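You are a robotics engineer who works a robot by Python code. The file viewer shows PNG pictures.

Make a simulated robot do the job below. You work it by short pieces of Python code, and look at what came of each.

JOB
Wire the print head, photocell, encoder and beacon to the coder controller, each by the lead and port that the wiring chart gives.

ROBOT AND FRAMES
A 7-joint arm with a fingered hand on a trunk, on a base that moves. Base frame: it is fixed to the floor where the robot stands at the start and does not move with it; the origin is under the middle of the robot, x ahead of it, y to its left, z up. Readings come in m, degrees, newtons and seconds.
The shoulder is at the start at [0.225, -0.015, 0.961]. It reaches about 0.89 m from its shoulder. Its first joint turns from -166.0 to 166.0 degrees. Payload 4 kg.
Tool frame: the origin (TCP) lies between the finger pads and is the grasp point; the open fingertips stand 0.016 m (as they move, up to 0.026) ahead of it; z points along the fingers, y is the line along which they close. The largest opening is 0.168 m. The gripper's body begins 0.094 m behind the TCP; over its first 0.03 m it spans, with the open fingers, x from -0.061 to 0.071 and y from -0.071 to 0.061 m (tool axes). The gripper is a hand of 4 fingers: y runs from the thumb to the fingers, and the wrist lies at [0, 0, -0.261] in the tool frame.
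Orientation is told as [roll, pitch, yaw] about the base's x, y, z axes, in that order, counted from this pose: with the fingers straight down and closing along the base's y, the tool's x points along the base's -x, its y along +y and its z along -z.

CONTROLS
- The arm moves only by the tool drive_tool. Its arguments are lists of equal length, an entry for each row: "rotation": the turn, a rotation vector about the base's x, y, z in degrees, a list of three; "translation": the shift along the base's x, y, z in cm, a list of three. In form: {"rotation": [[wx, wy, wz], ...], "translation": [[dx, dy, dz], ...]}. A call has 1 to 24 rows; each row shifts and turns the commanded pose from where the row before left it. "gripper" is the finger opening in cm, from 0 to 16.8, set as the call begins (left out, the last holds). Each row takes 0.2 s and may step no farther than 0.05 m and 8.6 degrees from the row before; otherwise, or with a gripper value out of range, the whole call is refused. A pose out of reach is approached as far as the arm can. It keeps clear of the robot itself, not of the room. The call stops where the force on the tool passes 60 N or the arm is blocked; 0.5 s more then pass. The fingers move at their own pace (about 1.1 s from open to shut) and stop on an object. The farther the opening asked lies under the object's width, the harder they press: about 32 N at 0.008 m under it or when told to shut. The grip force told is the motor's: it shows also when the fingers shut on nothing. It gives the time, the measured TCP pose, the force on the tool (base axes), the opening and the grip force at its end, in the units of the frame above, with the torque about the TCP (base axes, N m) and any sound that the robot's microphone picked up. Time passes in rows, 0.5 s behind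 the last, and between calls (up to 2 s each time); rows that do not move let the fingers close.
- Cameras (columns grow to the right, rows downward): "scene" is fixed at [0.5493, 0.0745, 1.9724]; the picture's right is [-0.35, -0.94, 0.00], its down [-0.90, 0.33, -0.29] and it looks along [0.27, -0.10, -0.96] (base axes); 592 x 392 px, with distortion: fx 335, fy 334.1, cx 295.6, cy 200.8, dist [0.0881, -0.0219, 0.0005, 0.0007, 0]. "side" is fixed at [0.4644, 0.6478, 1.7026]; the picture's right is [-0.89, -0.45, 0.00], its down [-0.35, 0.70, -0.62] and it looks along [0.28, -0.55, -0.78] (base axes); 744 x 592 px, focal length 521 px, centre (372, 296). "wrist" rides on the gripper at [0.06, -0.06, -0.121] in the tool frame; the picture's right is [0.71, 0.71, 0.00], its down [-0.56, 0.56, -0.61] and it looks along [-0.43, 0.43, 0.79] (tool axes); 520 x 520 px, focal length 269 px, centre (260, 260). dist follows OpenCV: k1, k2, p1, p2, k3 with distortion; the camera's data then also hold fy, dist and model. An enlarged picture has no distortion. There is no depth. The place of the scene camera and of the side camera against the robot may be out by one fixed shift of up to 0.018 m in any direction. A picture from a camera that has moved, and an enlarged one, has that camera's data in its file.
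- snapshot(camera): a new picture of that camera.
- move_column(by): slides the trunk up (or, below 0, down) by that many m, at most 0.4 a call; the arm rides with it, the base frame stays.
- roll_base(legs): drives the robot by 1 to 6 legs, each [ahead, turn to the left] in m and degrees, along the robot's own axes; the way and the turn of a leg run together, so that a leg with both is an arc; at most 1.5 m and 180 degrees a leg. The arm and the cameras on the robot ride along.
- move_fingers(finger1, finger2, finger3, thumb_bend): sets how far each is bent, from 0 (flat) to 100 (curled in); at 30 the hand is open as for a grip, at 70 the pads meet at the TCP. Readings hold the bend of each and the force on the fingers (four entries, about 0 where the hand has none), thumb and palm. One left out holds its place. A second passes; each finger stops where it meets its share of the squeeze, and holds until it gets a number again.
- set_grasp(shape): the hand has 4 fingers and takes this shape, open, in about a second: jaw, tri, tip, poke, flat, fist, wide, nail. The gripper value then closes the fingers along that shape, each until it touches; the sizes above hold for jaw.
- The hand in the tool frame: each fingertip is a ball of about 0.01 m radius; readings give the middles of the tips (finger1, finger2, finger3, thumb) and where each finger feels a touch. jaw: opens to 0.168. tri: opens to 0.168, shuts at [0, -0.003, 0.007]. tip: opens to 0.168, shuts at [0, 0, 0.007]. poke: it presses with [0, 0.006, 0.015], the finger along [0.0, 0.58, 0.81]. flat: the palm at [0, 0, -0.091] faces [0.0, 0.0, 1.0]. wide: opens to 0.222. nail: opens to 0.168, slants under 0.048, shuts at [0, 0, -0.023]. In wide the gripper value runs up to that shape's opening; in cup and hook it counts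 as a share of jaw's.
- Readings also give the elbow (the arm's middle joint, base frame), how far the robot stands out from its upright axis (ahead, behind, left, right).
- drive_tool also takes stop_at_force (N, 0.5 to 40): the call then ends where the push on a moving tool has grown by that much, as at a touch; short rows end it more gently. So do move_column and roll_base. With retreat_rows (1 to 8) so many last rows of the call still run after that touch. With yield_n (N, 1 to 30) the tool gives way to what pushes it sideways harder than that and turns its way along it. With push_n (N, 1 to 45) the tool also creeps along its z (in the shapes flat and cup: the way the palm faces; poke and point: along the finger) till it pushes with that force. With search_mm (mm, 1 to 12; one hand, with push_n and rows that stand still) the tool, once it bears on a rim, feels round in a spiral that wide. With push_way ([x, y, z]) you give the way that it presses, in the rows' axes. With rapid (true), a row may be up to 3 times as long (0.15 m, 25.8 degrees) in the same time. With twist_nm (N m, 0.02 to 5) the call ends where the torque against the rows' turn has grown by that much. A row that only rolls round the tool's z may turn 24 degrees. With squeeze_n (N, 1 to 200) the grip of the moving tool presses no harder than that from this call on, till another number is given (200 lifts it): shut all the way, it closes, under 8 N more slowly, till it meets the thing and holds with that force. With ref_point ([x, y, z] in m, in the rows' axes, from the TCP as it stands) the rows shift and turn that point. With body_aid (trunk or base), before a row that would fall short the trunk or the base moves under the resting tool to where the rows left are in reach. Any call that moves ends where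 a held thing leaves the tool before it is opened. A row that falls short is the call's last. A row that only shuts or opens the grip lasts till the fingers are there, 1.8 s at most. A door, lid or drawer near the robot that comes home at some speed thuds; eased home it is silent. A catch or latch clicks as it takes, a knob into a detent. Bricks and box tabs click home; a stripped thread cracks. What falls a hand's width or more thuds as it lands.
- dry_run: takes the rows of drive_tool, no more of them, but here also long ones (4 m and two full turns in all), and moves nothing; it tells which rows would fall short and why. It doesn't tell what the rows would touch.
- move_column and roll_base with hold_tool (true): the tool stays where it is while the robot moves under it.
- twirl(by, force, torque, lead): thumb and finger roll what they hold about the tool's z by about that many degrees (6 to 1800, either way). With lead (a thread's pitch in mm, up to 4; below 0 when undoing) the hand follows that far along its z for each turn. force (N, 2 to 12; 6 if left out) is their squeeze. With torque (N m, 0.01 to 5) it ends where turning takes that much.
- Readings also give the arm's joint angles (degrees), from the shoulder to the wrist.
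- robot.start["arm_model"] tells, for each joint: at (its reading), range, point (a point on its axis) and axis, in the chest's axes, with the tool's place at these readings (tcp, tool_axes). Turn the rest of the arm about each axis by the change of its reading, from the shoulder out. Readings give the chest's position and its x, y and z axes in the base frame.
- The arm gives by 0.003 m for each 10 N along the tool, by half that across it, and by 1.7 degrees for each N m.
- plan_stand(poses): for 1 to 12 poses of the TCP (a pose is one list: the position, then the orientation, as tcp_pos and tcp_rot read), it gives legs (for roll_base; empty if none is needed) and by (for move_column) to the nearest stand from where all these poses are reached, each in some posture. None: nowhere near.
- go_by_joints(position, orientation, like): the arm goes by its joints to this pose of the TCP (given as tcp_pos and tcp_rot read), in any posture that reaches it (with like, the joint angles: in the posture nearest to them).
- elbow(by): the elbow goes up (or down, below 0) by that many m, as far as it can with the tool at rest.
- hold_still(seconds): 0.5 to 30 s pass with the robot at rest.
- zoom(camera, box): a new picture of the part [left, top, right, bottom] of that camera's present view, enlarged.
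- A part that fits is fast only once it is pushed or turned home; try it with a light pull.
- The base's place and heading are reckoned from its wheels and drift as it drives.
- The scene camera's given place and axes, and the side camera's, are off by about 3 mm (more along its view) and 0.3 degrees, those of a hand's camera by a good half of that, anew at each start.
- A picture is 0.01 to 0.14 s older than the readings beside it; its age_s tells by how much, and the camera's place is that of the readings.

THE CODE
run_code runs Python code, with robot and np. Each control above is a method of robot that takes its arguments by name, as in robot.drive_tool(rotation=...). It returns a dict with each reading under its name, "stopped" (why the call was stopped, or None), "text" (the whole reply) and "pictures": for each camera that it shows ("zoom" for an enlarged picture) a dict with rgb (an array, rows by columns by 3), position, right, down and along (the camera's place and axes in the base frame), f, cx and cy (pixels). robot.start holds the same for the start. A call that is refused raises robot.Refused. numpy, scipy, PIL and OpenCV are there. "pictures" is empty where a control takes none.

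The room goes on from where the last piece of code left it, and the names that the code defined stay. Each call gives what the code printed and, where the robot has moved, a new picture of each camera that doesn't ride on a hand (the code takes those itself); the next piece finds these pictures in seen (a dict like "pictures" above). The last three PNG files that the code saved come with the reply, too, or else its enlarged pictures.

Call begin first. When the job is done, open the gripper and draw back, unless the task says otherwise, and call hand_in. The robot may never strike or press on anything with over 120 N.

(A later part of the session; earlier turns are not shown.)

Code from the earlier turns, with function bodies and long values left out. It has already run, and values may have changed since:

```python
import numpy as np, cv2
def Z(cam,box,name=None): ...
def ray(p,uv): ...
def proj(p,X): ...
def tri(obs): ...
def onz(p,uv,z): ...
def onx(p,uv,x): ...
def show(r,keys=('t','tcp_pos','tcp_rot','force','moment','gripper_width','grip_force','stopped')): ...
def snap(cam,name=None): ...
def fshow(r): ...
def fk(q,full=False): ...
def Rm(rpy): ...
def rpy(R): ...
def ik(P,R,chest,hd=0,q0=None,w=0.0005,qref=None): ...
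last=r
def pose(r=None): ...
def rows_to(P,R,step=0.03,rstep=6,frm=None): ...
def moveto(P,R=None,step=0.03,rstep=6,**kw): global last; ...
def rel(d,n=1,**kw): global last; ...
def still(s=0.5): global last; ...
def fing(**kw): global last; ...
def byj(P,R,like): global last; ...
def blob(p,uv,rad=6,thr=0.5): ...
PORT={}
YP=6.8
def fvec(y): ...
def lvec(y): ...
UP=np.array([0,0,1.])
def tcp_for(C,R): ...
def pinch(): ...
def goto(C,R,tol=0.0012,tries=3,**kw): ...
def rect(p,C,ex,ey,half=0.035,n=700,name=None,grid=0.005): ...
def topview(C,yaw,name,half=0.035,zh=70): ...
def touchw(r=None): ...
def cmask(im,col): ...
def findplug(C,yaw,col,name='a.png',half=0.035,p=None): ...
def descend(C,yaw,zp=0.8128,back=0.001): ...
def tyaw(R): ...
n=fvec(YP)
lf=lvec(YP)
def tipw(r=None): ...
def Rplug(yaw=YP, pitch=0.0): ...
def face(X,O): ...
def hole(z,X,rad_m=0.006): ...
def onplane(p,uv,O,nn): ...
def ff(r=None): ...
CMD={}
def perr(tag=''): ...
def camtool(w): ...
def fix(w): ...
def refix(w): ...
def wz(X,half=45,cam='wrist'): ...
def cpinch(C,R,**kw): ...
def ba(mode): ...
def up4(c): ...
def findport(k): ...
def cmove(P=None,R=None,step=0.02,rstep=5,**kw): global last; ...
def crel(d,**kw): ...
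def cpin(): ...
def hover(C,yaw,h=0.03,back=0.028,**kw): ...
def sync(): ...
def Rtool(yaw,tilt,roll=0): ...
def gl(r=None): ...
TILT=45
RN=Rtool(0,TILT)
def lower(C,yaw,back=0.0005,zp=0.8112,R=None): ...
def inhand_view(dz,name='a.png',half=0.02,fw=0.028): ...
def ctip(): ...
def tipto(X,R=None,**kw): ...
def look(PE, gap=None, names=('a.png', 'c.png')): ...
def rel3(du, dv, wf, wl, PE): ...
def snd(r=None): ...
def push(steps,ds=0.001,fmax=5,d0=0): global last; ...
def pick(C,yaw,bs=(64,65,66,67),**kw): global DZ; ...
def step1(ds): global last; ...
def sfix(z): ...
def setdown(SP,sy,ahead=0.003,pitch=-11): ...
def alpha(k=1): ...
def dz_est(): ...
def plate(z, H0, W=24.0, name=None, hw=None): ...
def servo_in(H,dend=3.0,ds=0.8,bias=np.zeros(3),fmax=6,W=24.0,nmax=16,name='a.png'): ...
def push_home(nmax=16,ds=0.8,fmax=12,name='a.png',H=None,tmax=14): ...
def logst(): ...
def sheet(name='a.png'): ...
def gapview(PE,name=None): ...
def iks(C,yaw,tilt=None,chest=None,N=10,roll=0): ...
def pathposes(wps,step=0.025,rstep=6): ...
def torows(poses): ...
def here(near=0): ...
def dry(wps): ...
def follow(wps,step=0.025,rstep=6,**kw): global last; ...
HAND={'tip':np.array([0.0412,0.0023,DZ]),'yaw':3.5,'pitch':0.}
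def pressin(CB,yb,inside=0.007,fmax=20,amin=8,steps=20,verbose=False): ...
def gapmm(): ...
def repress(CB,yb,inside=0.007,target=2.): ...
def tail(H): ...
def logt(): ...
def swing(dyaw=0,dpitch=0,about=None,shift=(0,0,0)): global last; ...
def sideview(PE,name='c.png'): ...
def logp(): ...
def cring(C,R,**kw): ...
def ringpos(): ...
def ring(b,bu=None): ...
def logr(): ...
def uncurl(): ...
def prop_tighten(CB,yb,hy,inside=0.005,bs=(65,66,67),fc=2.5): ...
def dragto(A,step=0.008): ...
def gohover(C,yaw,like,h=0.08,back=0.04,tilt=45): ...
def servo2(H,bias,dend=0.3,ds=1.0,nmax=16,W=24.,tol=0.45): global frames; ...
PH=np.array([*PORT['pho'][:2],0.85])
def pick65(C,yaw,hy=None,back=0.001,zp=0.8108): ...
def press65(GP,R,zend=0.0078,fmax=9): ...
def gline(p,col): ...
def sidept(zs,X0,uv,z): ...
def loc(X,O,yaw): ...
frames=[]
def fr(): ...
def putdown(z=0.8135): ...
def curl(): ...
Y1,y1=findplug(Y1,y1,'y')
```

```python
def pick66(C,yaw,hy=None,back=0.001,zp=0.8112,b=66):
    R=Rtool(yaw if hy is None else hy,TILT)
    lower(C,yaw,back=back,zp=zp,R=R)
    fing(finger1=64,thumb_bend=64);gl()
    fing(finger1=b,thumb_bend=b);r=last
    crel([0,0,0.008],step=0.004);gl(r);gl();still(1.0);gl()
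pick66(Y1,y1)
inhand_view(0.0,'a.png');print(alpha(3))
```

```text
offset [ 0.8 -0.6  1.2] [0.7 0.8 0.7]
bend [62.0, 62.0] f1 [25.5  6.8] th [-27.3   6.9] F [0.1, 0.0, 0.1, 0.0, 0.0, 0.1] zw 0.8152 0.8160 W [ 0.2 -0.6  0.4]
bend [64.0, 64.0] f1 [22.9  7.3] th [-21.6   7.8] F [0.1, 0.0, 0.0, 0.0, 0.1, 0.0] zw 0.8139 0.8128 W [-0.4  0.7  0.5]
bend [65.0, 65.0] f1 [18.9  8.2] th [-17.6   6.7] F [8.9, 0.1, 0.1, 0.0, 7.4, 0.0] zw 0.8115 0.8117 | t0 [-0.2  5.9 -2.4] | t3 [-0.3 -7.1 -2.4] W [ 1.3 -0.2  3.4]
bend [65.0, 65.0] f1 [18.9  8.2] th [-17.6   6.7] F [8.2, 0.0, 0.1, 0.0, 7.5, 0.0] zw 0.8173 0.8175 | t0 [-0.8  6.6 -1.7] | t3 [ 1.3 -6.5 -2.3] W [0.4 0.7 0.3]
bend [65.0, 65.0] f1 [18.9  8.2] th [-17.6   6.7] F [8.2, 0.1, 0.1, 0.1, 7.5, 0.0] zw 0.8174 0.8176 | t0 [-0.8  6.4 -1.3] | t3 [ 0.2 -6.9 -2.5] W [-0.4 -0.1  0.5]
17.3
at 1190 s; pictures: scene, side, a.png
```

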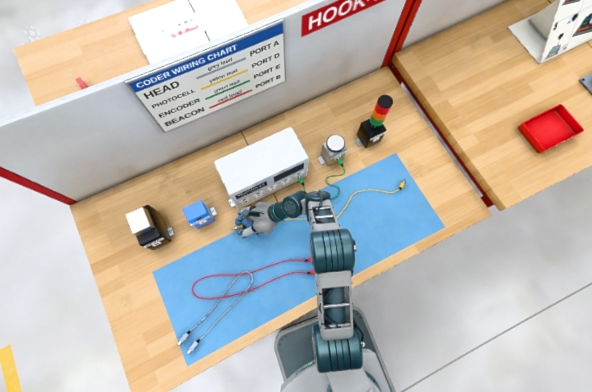

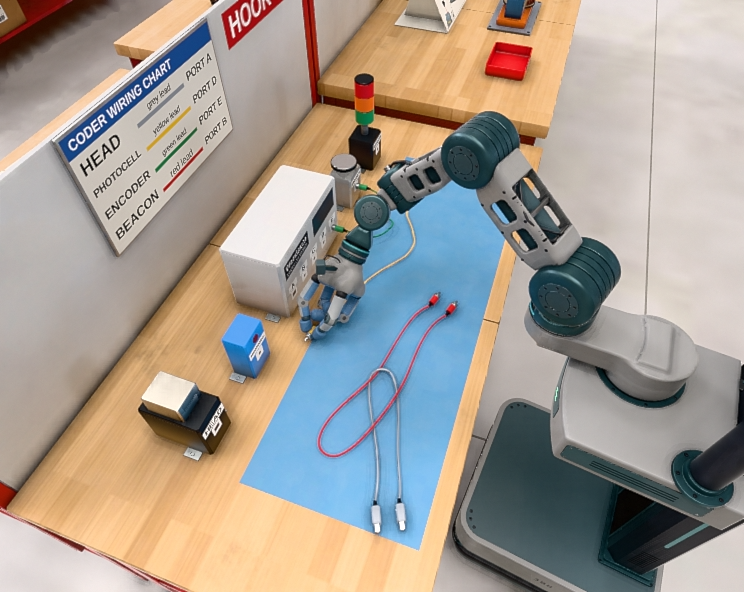

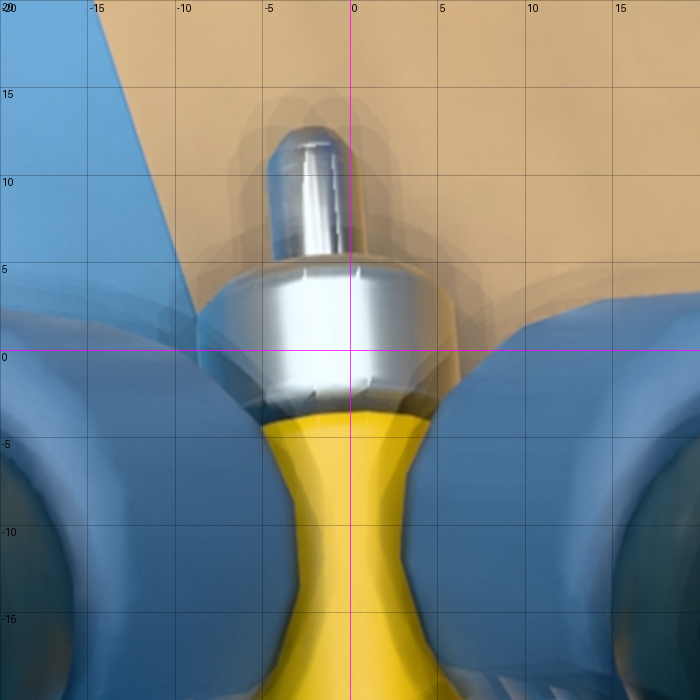

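```python
PE=PH
wps=[here(),(np.array([0.83,0.19,0.83]),60,45),(np.array([0.815,0.25,0.845]),20,45),(PE-0.06*n+0.005*UP,YP-4,45)]
dry(wps)
ok=follow(wps,step=0.008,rstep=2.5);gl()
if ok: sync();DZ=dz_est();print(DZ);inhand_view(DZ,'a.png');snap('wrist','b.png');zs=sideview(PE-0.02*n)
```

```text
every row is in reach
fingertips at the last pose, as now bent (base frame): [[0.836, 0.25, 0.854], [0.792, 0.278, 0.9], [0.811, 0.25, 0.876], [0.832, 0.276, 0.855]]
[-58.9, 34.8, 25.5, 123.6, 15.0, -11.6, 153.4]
bend [65.0, 65.0] f1 [18.1  8.4] th [-17.2   6.4] F [7.0, 0.0, 0.0, 0.0, 6.7, 0.0] zw 0.8520 0.8528 | t0 [-1.1  6.9 -1.3] | t3 [ 1.1 -5.7 -3.9] W [-0.3 -0.4  0.6]
pad mid [ 0.014  -0.0002  0.0035] alpha 22.3
-0.0017440851822807242
at 1199 s; pictures: scene, side, a.png, b.png, c.png
```

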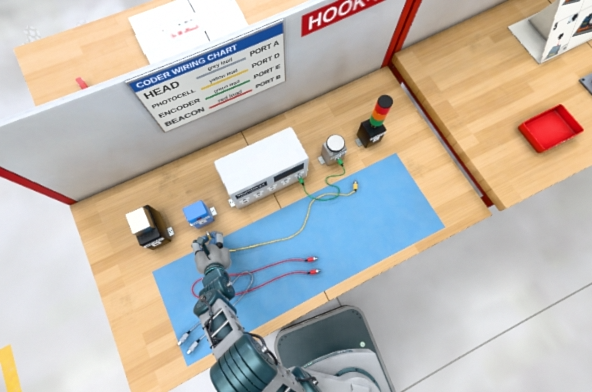

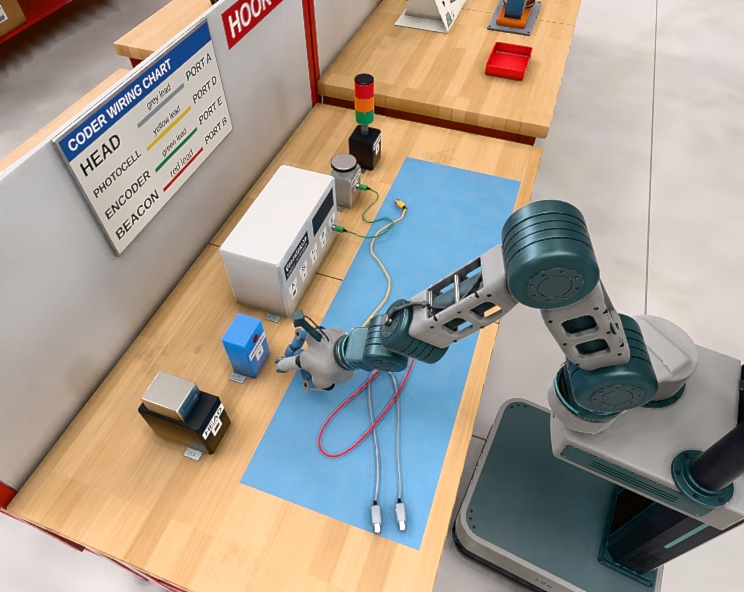

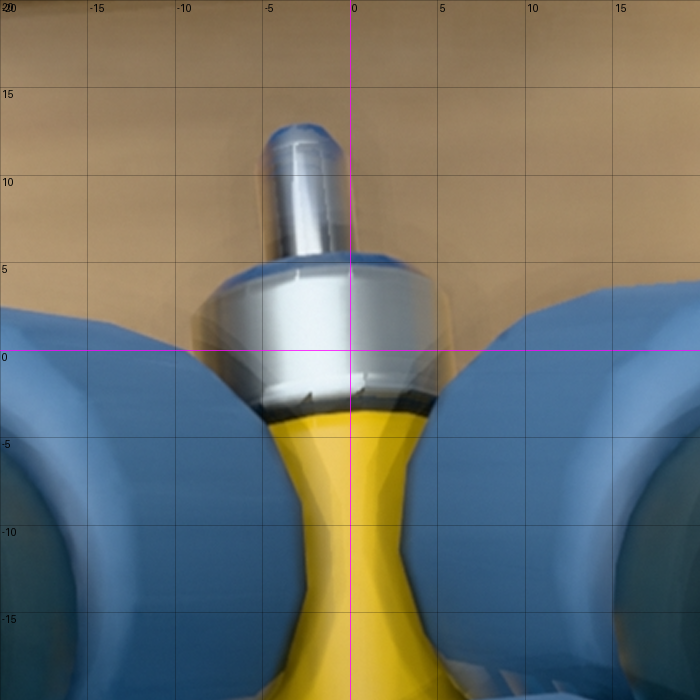

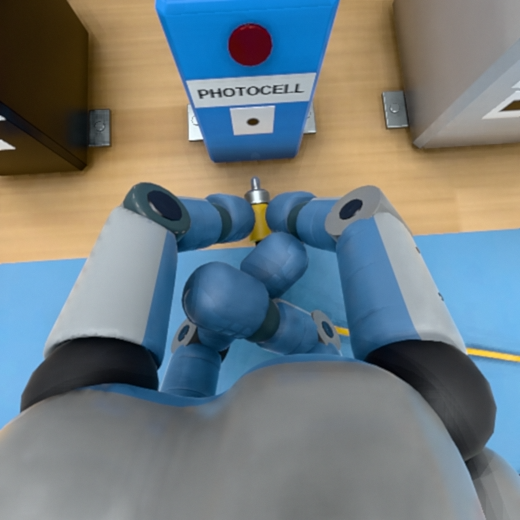

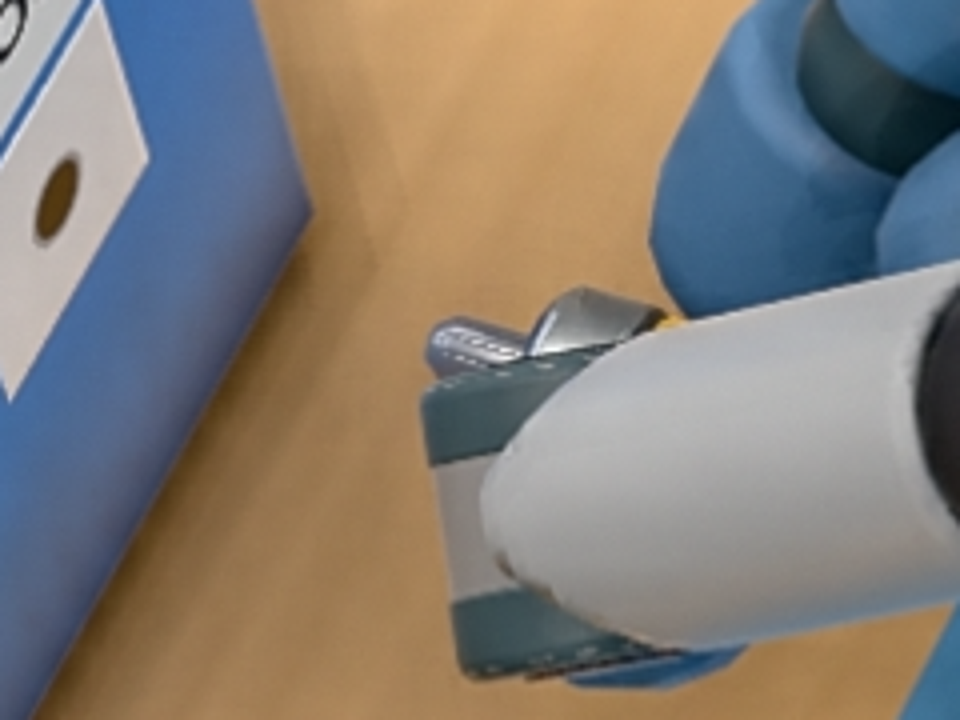

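```python
HAND.update(tip=np.array([0.040,0.0027,-0.0015]),yaw=5.,pitch=0.)
tipto(PE-0.02*n,step=0.005);tipto(PE-0.006*n,step=0.003);gl();perr()
L=look(PE)
H=plate(L['z'],onz(L['z'],hole(L['z'],PE),0.85),name='b.png');print('H-PE',face(H,PE),'tip-H',face(ctip(),H))
```

```text
bend [65.0, 65.0] f1 [18.1  8.4] th [-17.2   6.4] F [7.1, 0.0, 0.0, 0.0, 6.8, 0.0] zw 0.8534 0.8542 | t0 [-0.6  7.4 -1.6] | t3 [ 1.2 -6.4 -2.4] W [-0.8  0.3 -0.9]
 err [ 0.6 -0.1 -1.2] rot [ 0.  -0.   0.3]
wrist: hole seen on tip plane, from tip [ 5.2 -0.1  0. ]  hole at z=.85 from port [-0.8 -0.1  0. ]
side: expected tip-hole (px in crop) [102.  33.]  per mm n,l,z [array([-16.9,  -5.5]), array([-8.8, 15.2]), array([ -3.2, -10.1])]
H-PE [-0.9 -0.1  0.7] tip-H [-5.1  0.1 -0.7]
at 1201 s; pictures: scene, side, a.png, c.png, b.png
```

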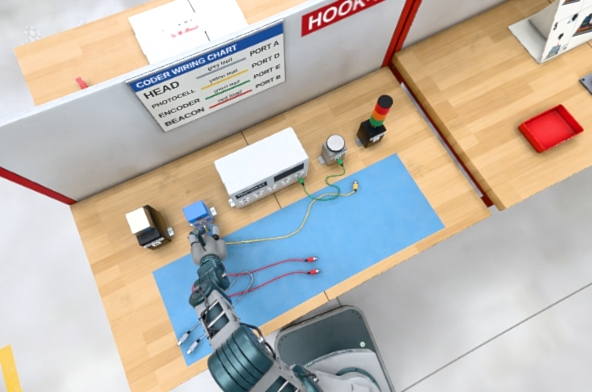

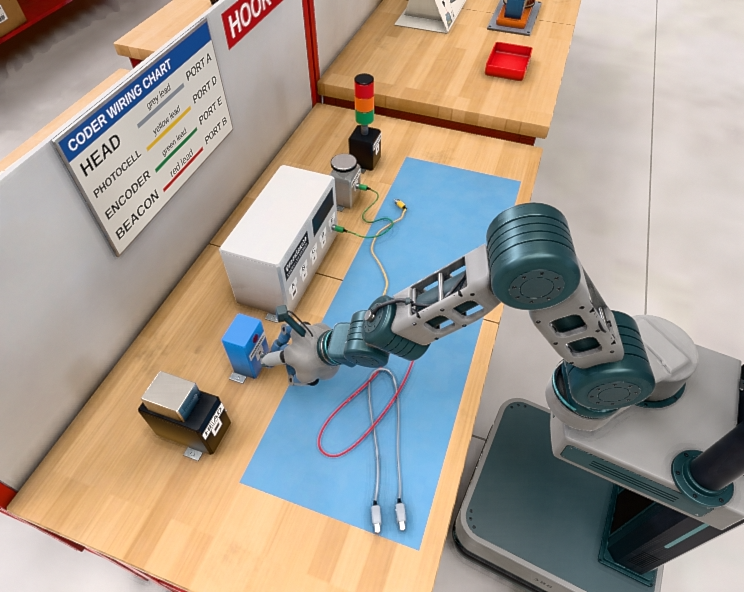

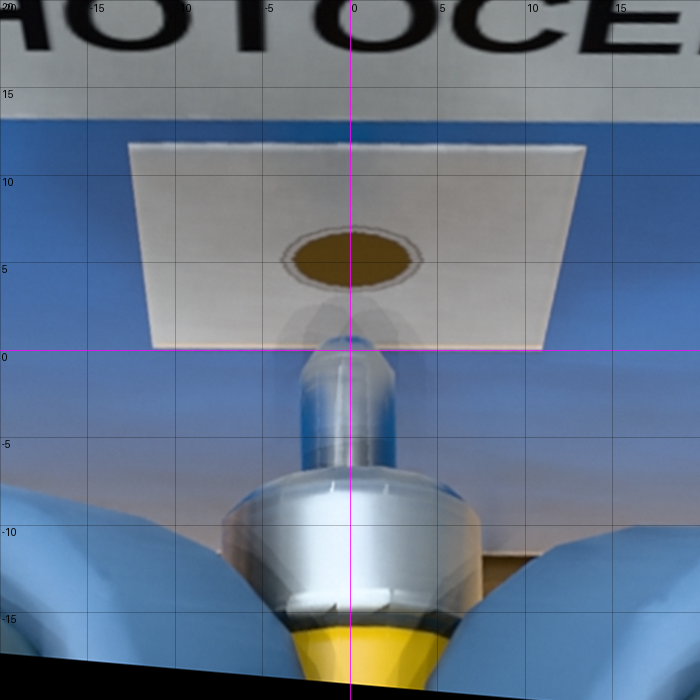

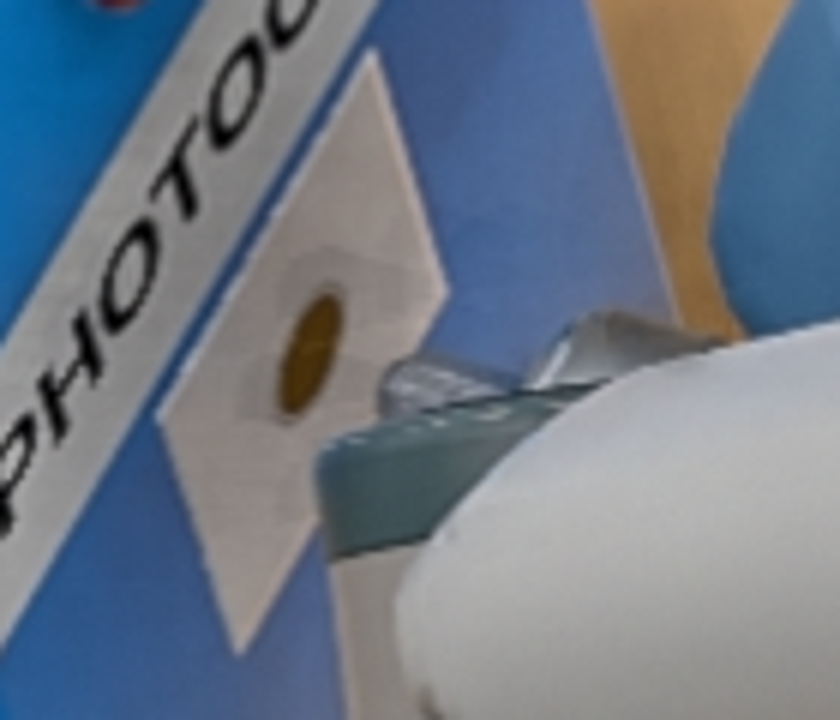

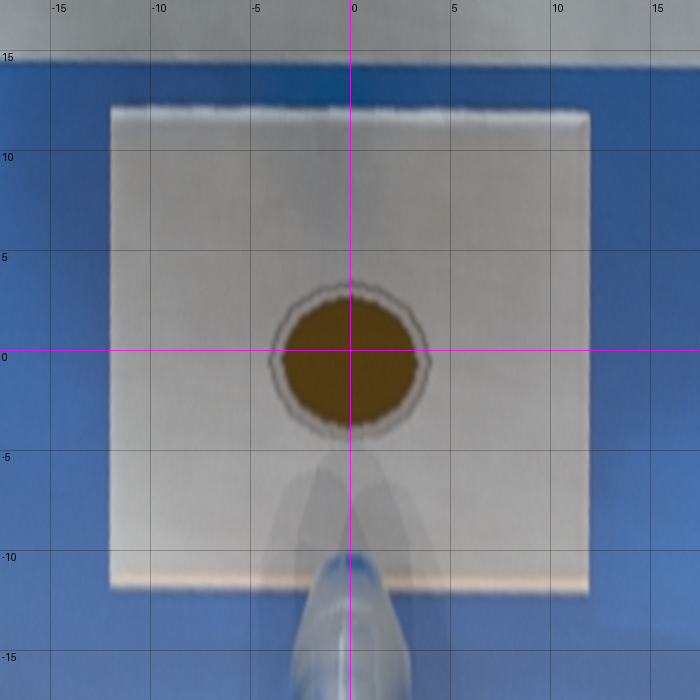

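```python
x=rel3(76,26,-5.2,0.2,PE)
bias=np.array([0.2,0.1,0.5*(x[2]-face(ctip(),H)[2])+0.25]);print(bias)
def stroke(T,back=0.016,v=0.004,tail=2):
    # go back along -n, then run forward at constant speed so that the tip (CMD) ends at T
    global last
    R=Rplug();P1=T-R@RN.T@HAND['tip']
    cmove(P1-back*n,R,step=0.005)
    k=int(round(back/v));last=robot.drive_tool(rotation=[[0,0,0]]*(k+tail),translation=[list(100*back/k*n)]*k+[[0,0,0]]*tail)
    CMD['P']=P1
    if last['stopped']: print(last['stopped']);CMD['P'],CMD['R']=pose()
def rehearse(H,bias,N=4,d=0.003,W=24.,tol=0.3):
    global frames
    frames=[];T=H-0.001*(bias[0]*n+bias[1]*lf+bias[2]*UP)
    for i in range(N):
        stroke(T-d*n,back=0.012)
        z=wz(H,43);frames.append(cv2.resize(z['rgb'],(260,260)))
        Hm=plate(z,H,W);e=face(ctip(),Hm)+bias+[1000*d,0,0];f=last['finger forces'];print('err',np.round(e,2),'grip',f[0],f[4],'a',alpha())
        g=1.0 if i==0 else 0.6
        T=T-0.001*g*(e[0]*n+e[1]*lf+e[2]*UP)
        if i>0 and np.hypot(e[1],e[2])<tol: break
    sheet();return T
T=rehearse(H,bias)
```

```text
tip-hole n,l,z [-4.91  0.18 -0.  ] res [ 1.4  1.   1.4 -0.1]
[0.2    0.1    0.5988]
err [0.  0.4 0.3] grip 7.0 6.6 a 16.3
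err [ 0.5 -0.3  0.6] grip 6.8 6.7 a 16.2
err [ 0.4  0.2 -0.3] grip 6.9 6.7 a 19.5
err [-0.3  0.5  0.2] grip 6.9 6.7 a 18.2
at 1210 s; pictures: scene, side, a.png
```

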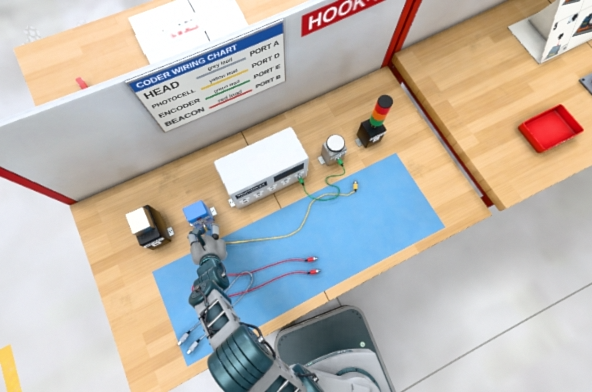

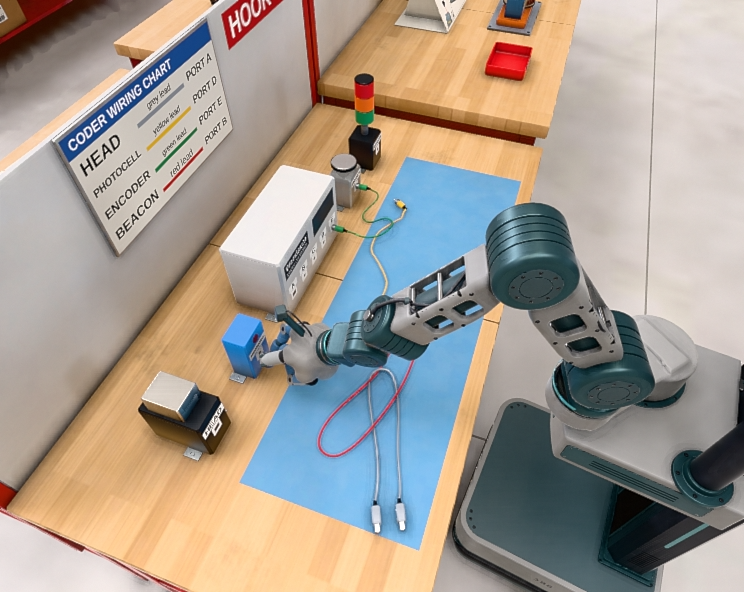

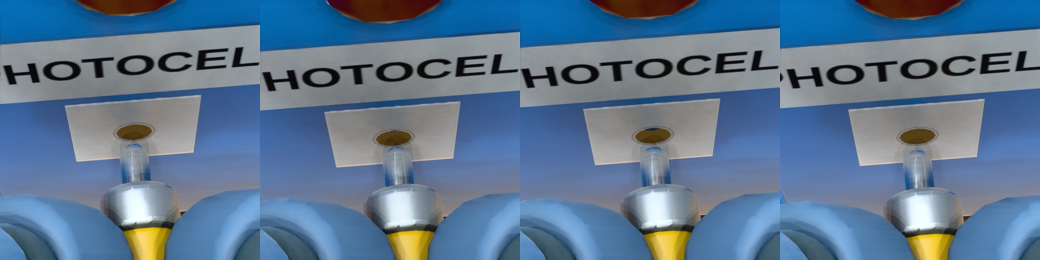

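```python
frames=[]
stroke(T+0.006*n,back=0.020,v=0.005,tail=0);r=last;fr()
fing(finger1=62,thumb_bend=62);gl(r);print(ff(r),snd(r));gl();fr();sheet()
zs=sideview(PE);snap('wrist','b.png')
```

```text
bend [66.0, 65.0] f1 [17.7  7.2] th [-16.9   5. ] F [8.1, 0.0, 0.1, 0.0, 8.7, 0.0] zw 0.8562 0.8574 | t0 [ 0.2  5.4 -2.7] | t3 [ 3.1 -5.9 -4.2] W [-5.4 -0.2  1.3]
[-5.4  0.2  1.3] []
bend [62.0, 62.0] f1 [26.2  6.7] th [-25.8   7.1] F [0.0, 0.0, 0.0, 0.0, 0.1, 0.0] zw 0.8595 0.8588 W [-0.1  0.4 -0.7]
at 1213 s; pictures: scene, side, a.png, c.png, b.png
```

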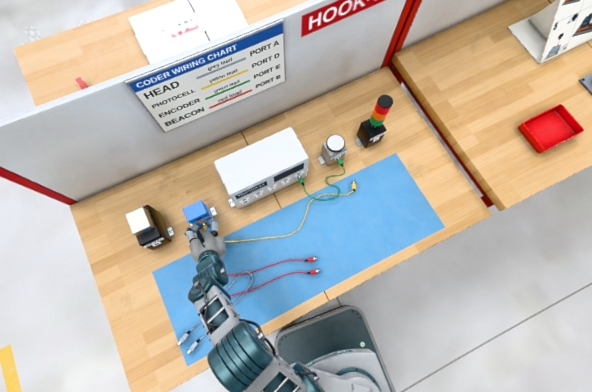

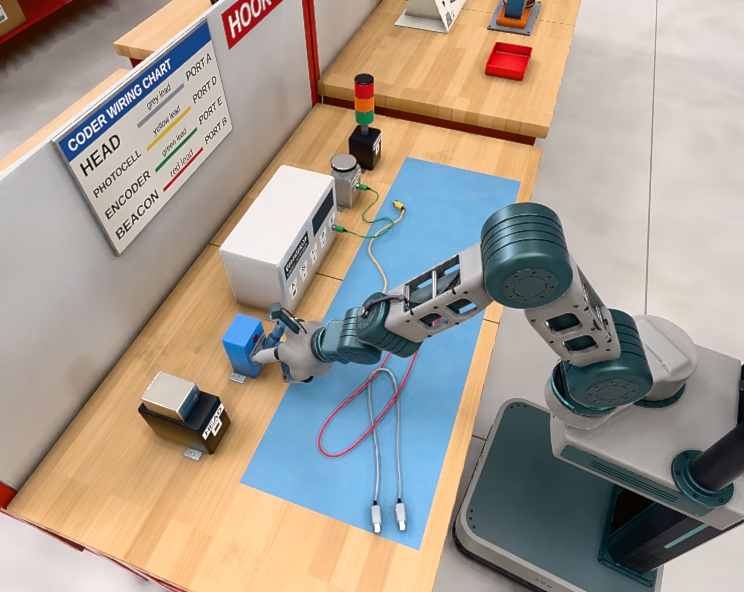

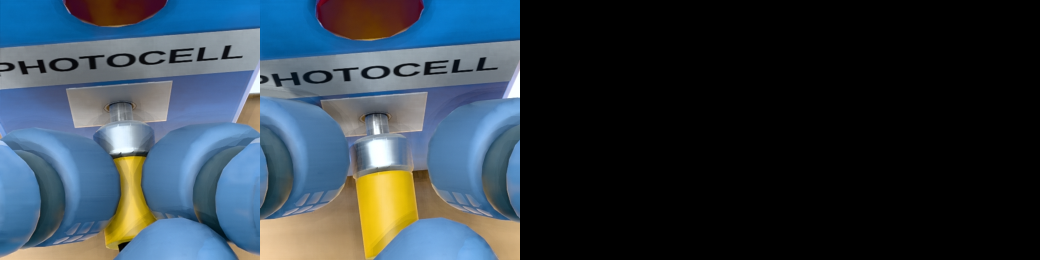

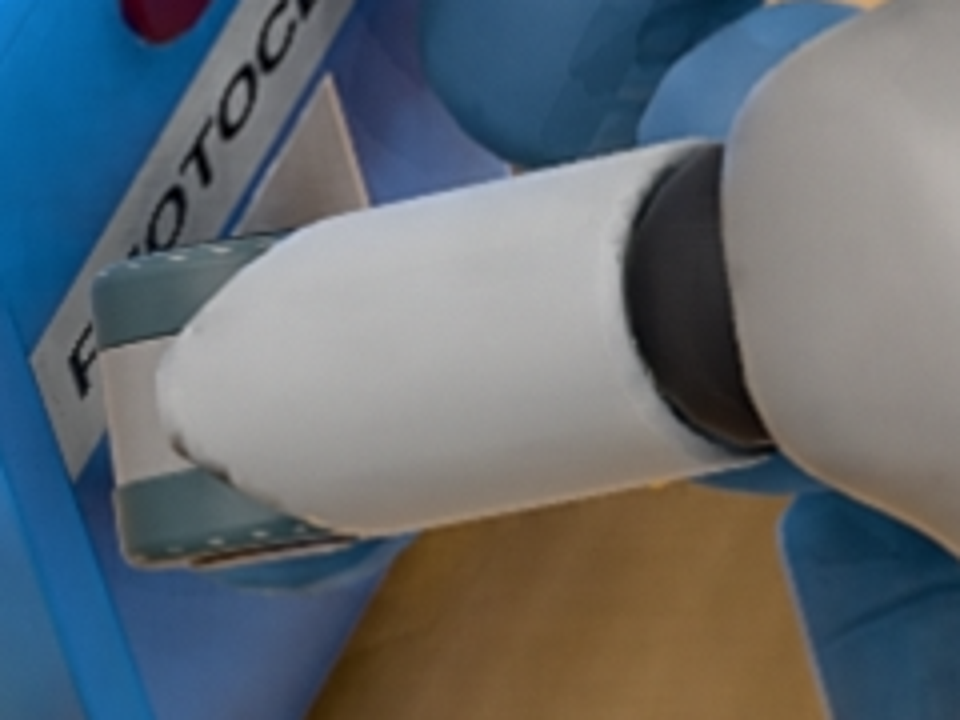

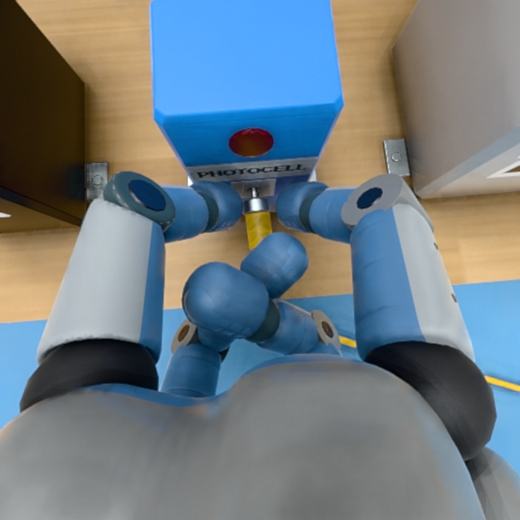

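```python
def retreat_uncurl(H):
    crel([0,0,0.014],step=0.004);crel(-0.03*n+0.02*UP,step=0.008)
    follow([here(),(H-0.085*n+0.065*UP,YP,55)],step=0.015,rstep=4);uncurl()
retreat_uncurl(H)
B=H-0.046*n;B[2]=0.8425
cring(B-0.03*n+0.04*UP,Rtool(YP,66),step=0.012,rstep=4);sync();print(last['joint angles'])
w=wz(B+0.005*n,100);rect(w,B+0.005*n+0.003*UP,-lf,n,half=0.05,name='b.png');snap('wrist','a.png');sz=sfix(Z('side',[230,310,330,390],'c.png'))
```

```text
[-61.1, 37.8, 12.9, 136.6, 14.3, -22.8, 150.3]
[62.0, 67.0, 62.0, 62.0]
[-69.0, 47.4, 28.8, 133.6, 19.3, -46.0, 154.9]
at 1221 s; pictures: scene, side, b.png, a.png, c.png
```

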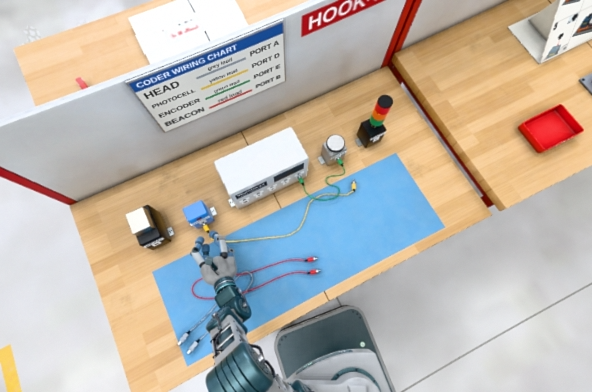

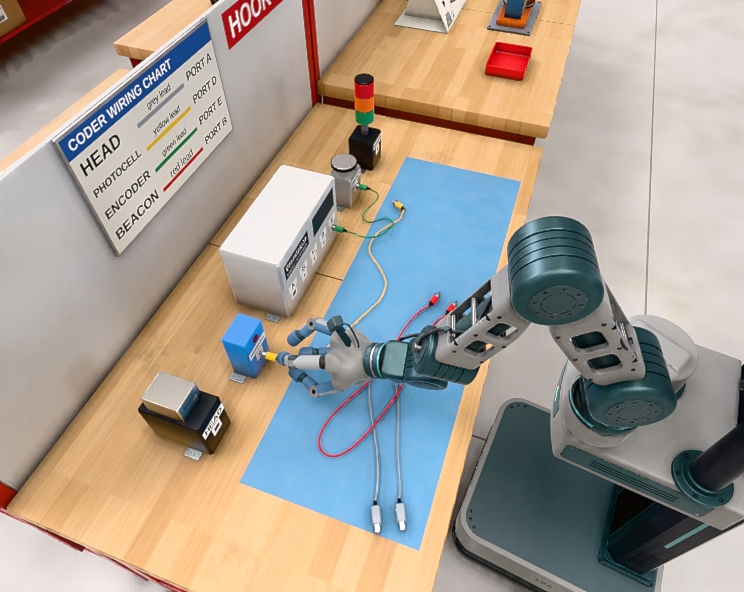

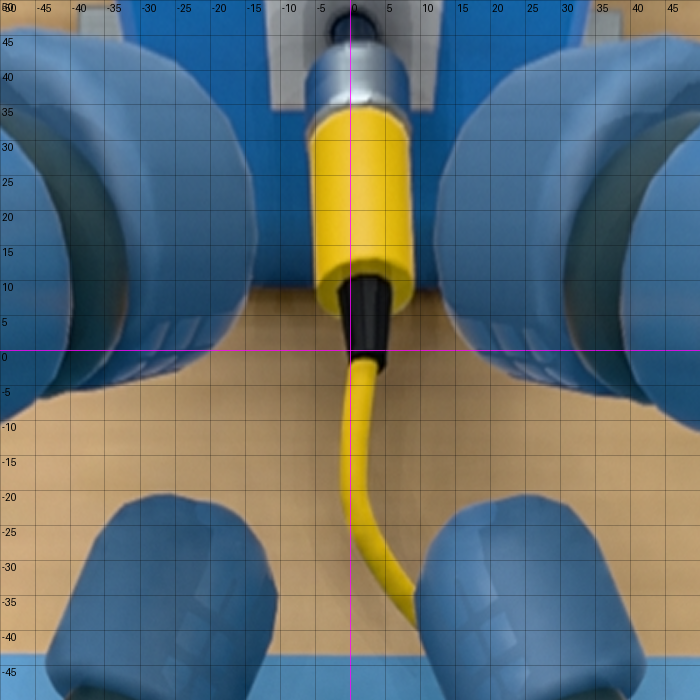

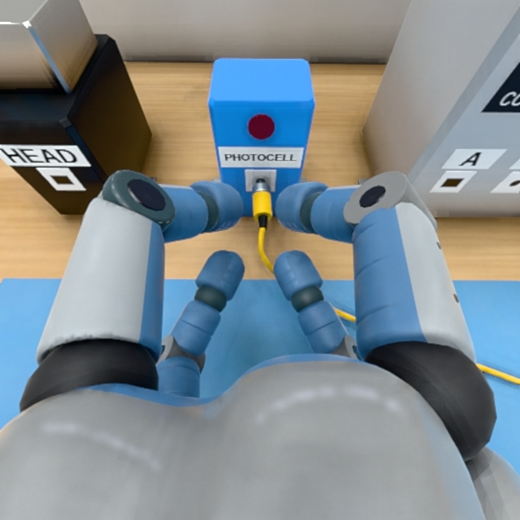

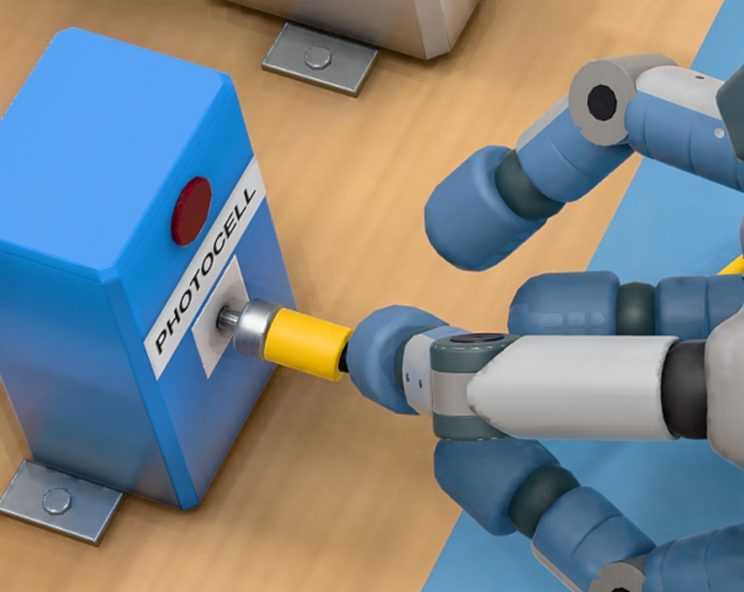

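```python
import inspect
print(face(ringpos(),H), last['joint angles'], last['bend'])
w=snap('wrist') if 'snap' in globals() else None
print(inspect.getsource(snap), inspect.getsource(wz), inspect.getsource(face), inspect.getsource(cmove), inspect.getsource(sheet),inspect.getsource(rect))
z=wz(H-0.03*n,43);rect(z,H-0.03*n,-lf,n,half=0.04,name='a.png')
zs=sideview(PE)
```

```text
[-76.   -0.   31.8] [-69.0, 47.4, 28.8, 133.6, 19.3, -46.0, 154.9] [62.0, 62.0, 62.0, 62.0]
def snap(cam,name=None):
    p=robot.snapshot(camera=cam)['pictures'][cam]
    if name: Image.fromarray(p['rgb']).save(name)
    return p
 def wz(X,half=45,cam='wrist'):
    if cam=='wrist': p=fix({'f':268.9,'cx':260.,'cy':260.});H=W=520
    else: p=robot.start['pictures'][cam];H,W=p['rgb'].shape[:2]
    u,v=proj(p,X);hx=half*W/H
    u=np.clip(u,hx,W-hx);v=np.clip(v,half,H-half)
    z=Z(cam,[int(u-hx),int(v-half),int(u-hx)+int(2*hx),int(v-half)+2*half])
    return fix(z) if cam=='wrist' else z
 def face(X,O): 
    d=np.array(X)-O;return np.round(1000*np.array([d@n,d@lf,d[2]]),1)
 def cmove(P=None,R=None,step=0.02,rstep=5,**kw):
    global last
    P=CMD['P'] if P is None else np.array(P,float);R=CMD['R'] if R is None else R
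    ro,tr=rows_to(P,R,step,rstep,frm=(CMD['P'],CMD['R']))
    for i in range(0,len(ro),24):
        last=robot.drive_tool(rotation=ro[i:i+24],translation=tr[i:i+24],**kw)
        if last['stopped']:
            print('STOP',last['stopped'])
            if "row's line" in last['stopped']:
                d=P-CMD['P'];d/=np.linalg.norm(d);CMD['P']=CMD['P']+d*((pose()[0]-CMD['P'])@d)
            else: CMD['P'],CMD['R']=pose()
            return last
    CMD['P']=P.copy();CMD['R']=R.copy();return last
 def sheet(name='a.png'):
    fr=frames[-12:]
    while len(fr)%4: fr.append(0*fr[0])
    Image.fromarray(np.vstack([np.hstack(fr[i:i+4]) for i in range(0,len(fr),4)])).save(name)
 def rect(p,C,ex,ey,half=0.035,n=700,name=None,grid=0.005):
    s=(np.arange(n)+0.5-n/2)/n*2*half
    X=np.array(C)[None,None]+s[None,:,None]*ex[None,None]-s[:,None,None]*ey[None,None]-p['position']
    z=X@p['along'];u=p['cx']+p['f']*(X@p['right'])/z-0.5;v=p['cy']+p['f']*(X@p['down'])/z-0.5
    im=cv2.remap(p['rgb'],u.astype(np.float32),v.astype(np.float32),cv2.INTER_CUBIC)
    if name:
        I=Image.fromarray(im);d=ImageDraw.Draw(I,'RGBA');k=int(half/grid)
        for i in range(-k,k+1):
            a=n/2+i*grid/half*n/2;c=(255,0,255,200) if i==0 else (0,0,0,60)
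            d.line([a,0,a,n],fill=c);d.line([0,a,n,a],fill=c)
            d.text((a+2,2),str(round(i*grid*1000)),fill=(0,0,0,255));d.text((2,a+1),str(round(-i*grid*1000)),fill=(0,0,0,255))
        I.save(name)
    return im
at 1221 s; pictures: a.png, c.png
```

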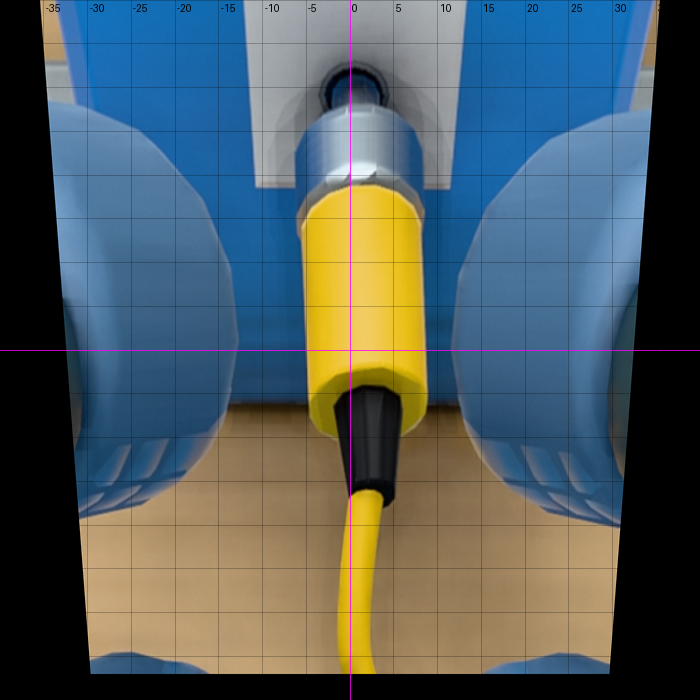

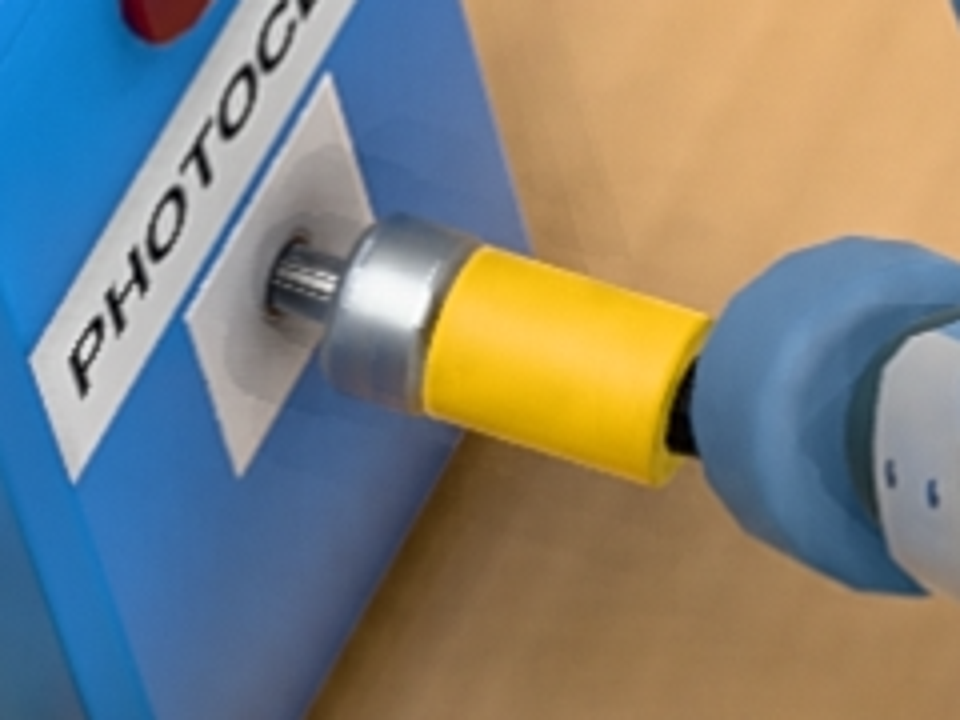

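```python
s=sfix(zs)
# compare where the rear face centre would show for several droops
a0=proj(s,PE);x0,y0=int(a0[0])-70,int(a0[1])-70
for nm,X in [('hole',H)]+[('rear dz%g'%dz,H-0.0335*n-0.0015*lf+dz*0.001*UP) for dz in (0,-2,-4,-6)]:
    print(nm,np.round((proj(s,X)-[x0,y0])*4))
B=H-0.046*n-0.002*lf;B[2]=0.8445
cring(B+0.018*UP,Rtool(YP,66),step=0.006);print(last['joint angles'],ff())
z=wz(H-0.03*n,60);rect(z,H-0.035*n,-lf,n,half=0.04,name='a.png')
zs=sideview(PE)
```

```text
hole [293. 281.]
rear dz0 [683. 390.]
rear dz-2 [687. 403.]
rear dz-4 [690. 417.]
rear dz-6 [694. 430.]
[-65.8, 45.6, 35.3, 127.5, 17.7, -47.0, 153.6] [-0.1 -0.4  0.3]
at 1223 s; pictures: scene, side, a.png, c.png
```

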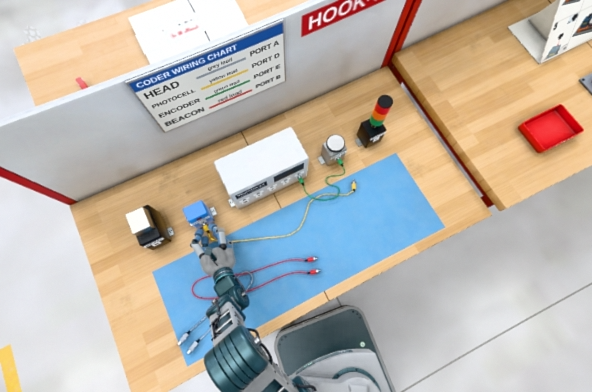

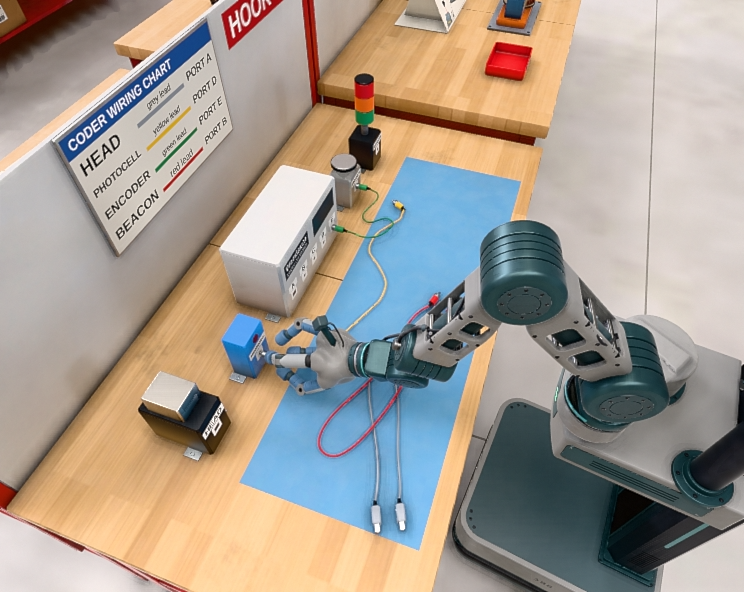

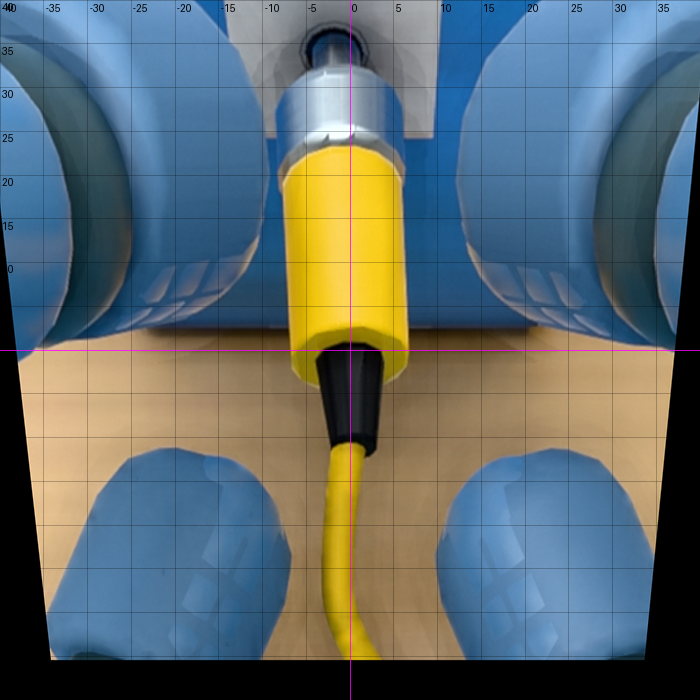

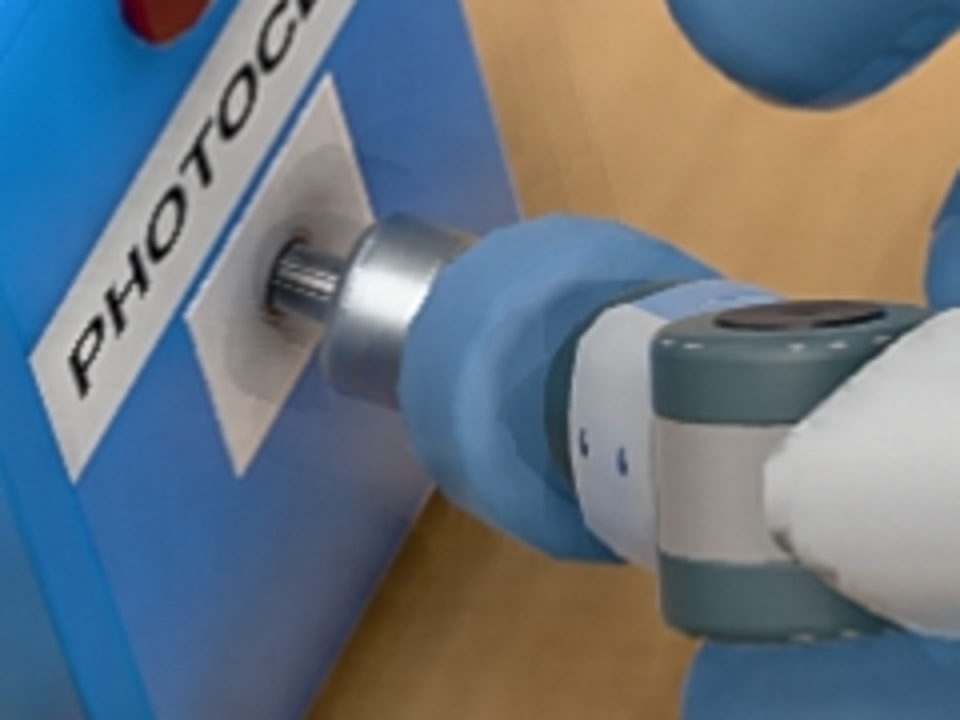

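```python
B=H-0.046*n-0.0007*lf;B[2]=0.8458
cring(B,Rtool(YP,69),step=0.004);print(last['joint angles'],ff())
z=wz(H-0.03*n,60);rect(z,H-0.035*n,-lf,n,half=0.04,name='a.png')
ring(66)
z=wz(H-0.03*n,60);rect(z,H-0.035*n,-lf,n,half=0.04,name='b.png')
zs=sideview(PE)
```

```text
[-68.6, 48.2, 42.1, 125.0, 21.1, -53.6, 157.3] [-0.6 -0.1 -0.6]
[66.0, 66.0, 66.0, 66.0] [0.0, 0.0, 0.0, 0.1, 0.0, 0.0] [0.1 0.1 0.2]
at 1226 s; pictures: scene, side, a.png, b.png, c.png
```

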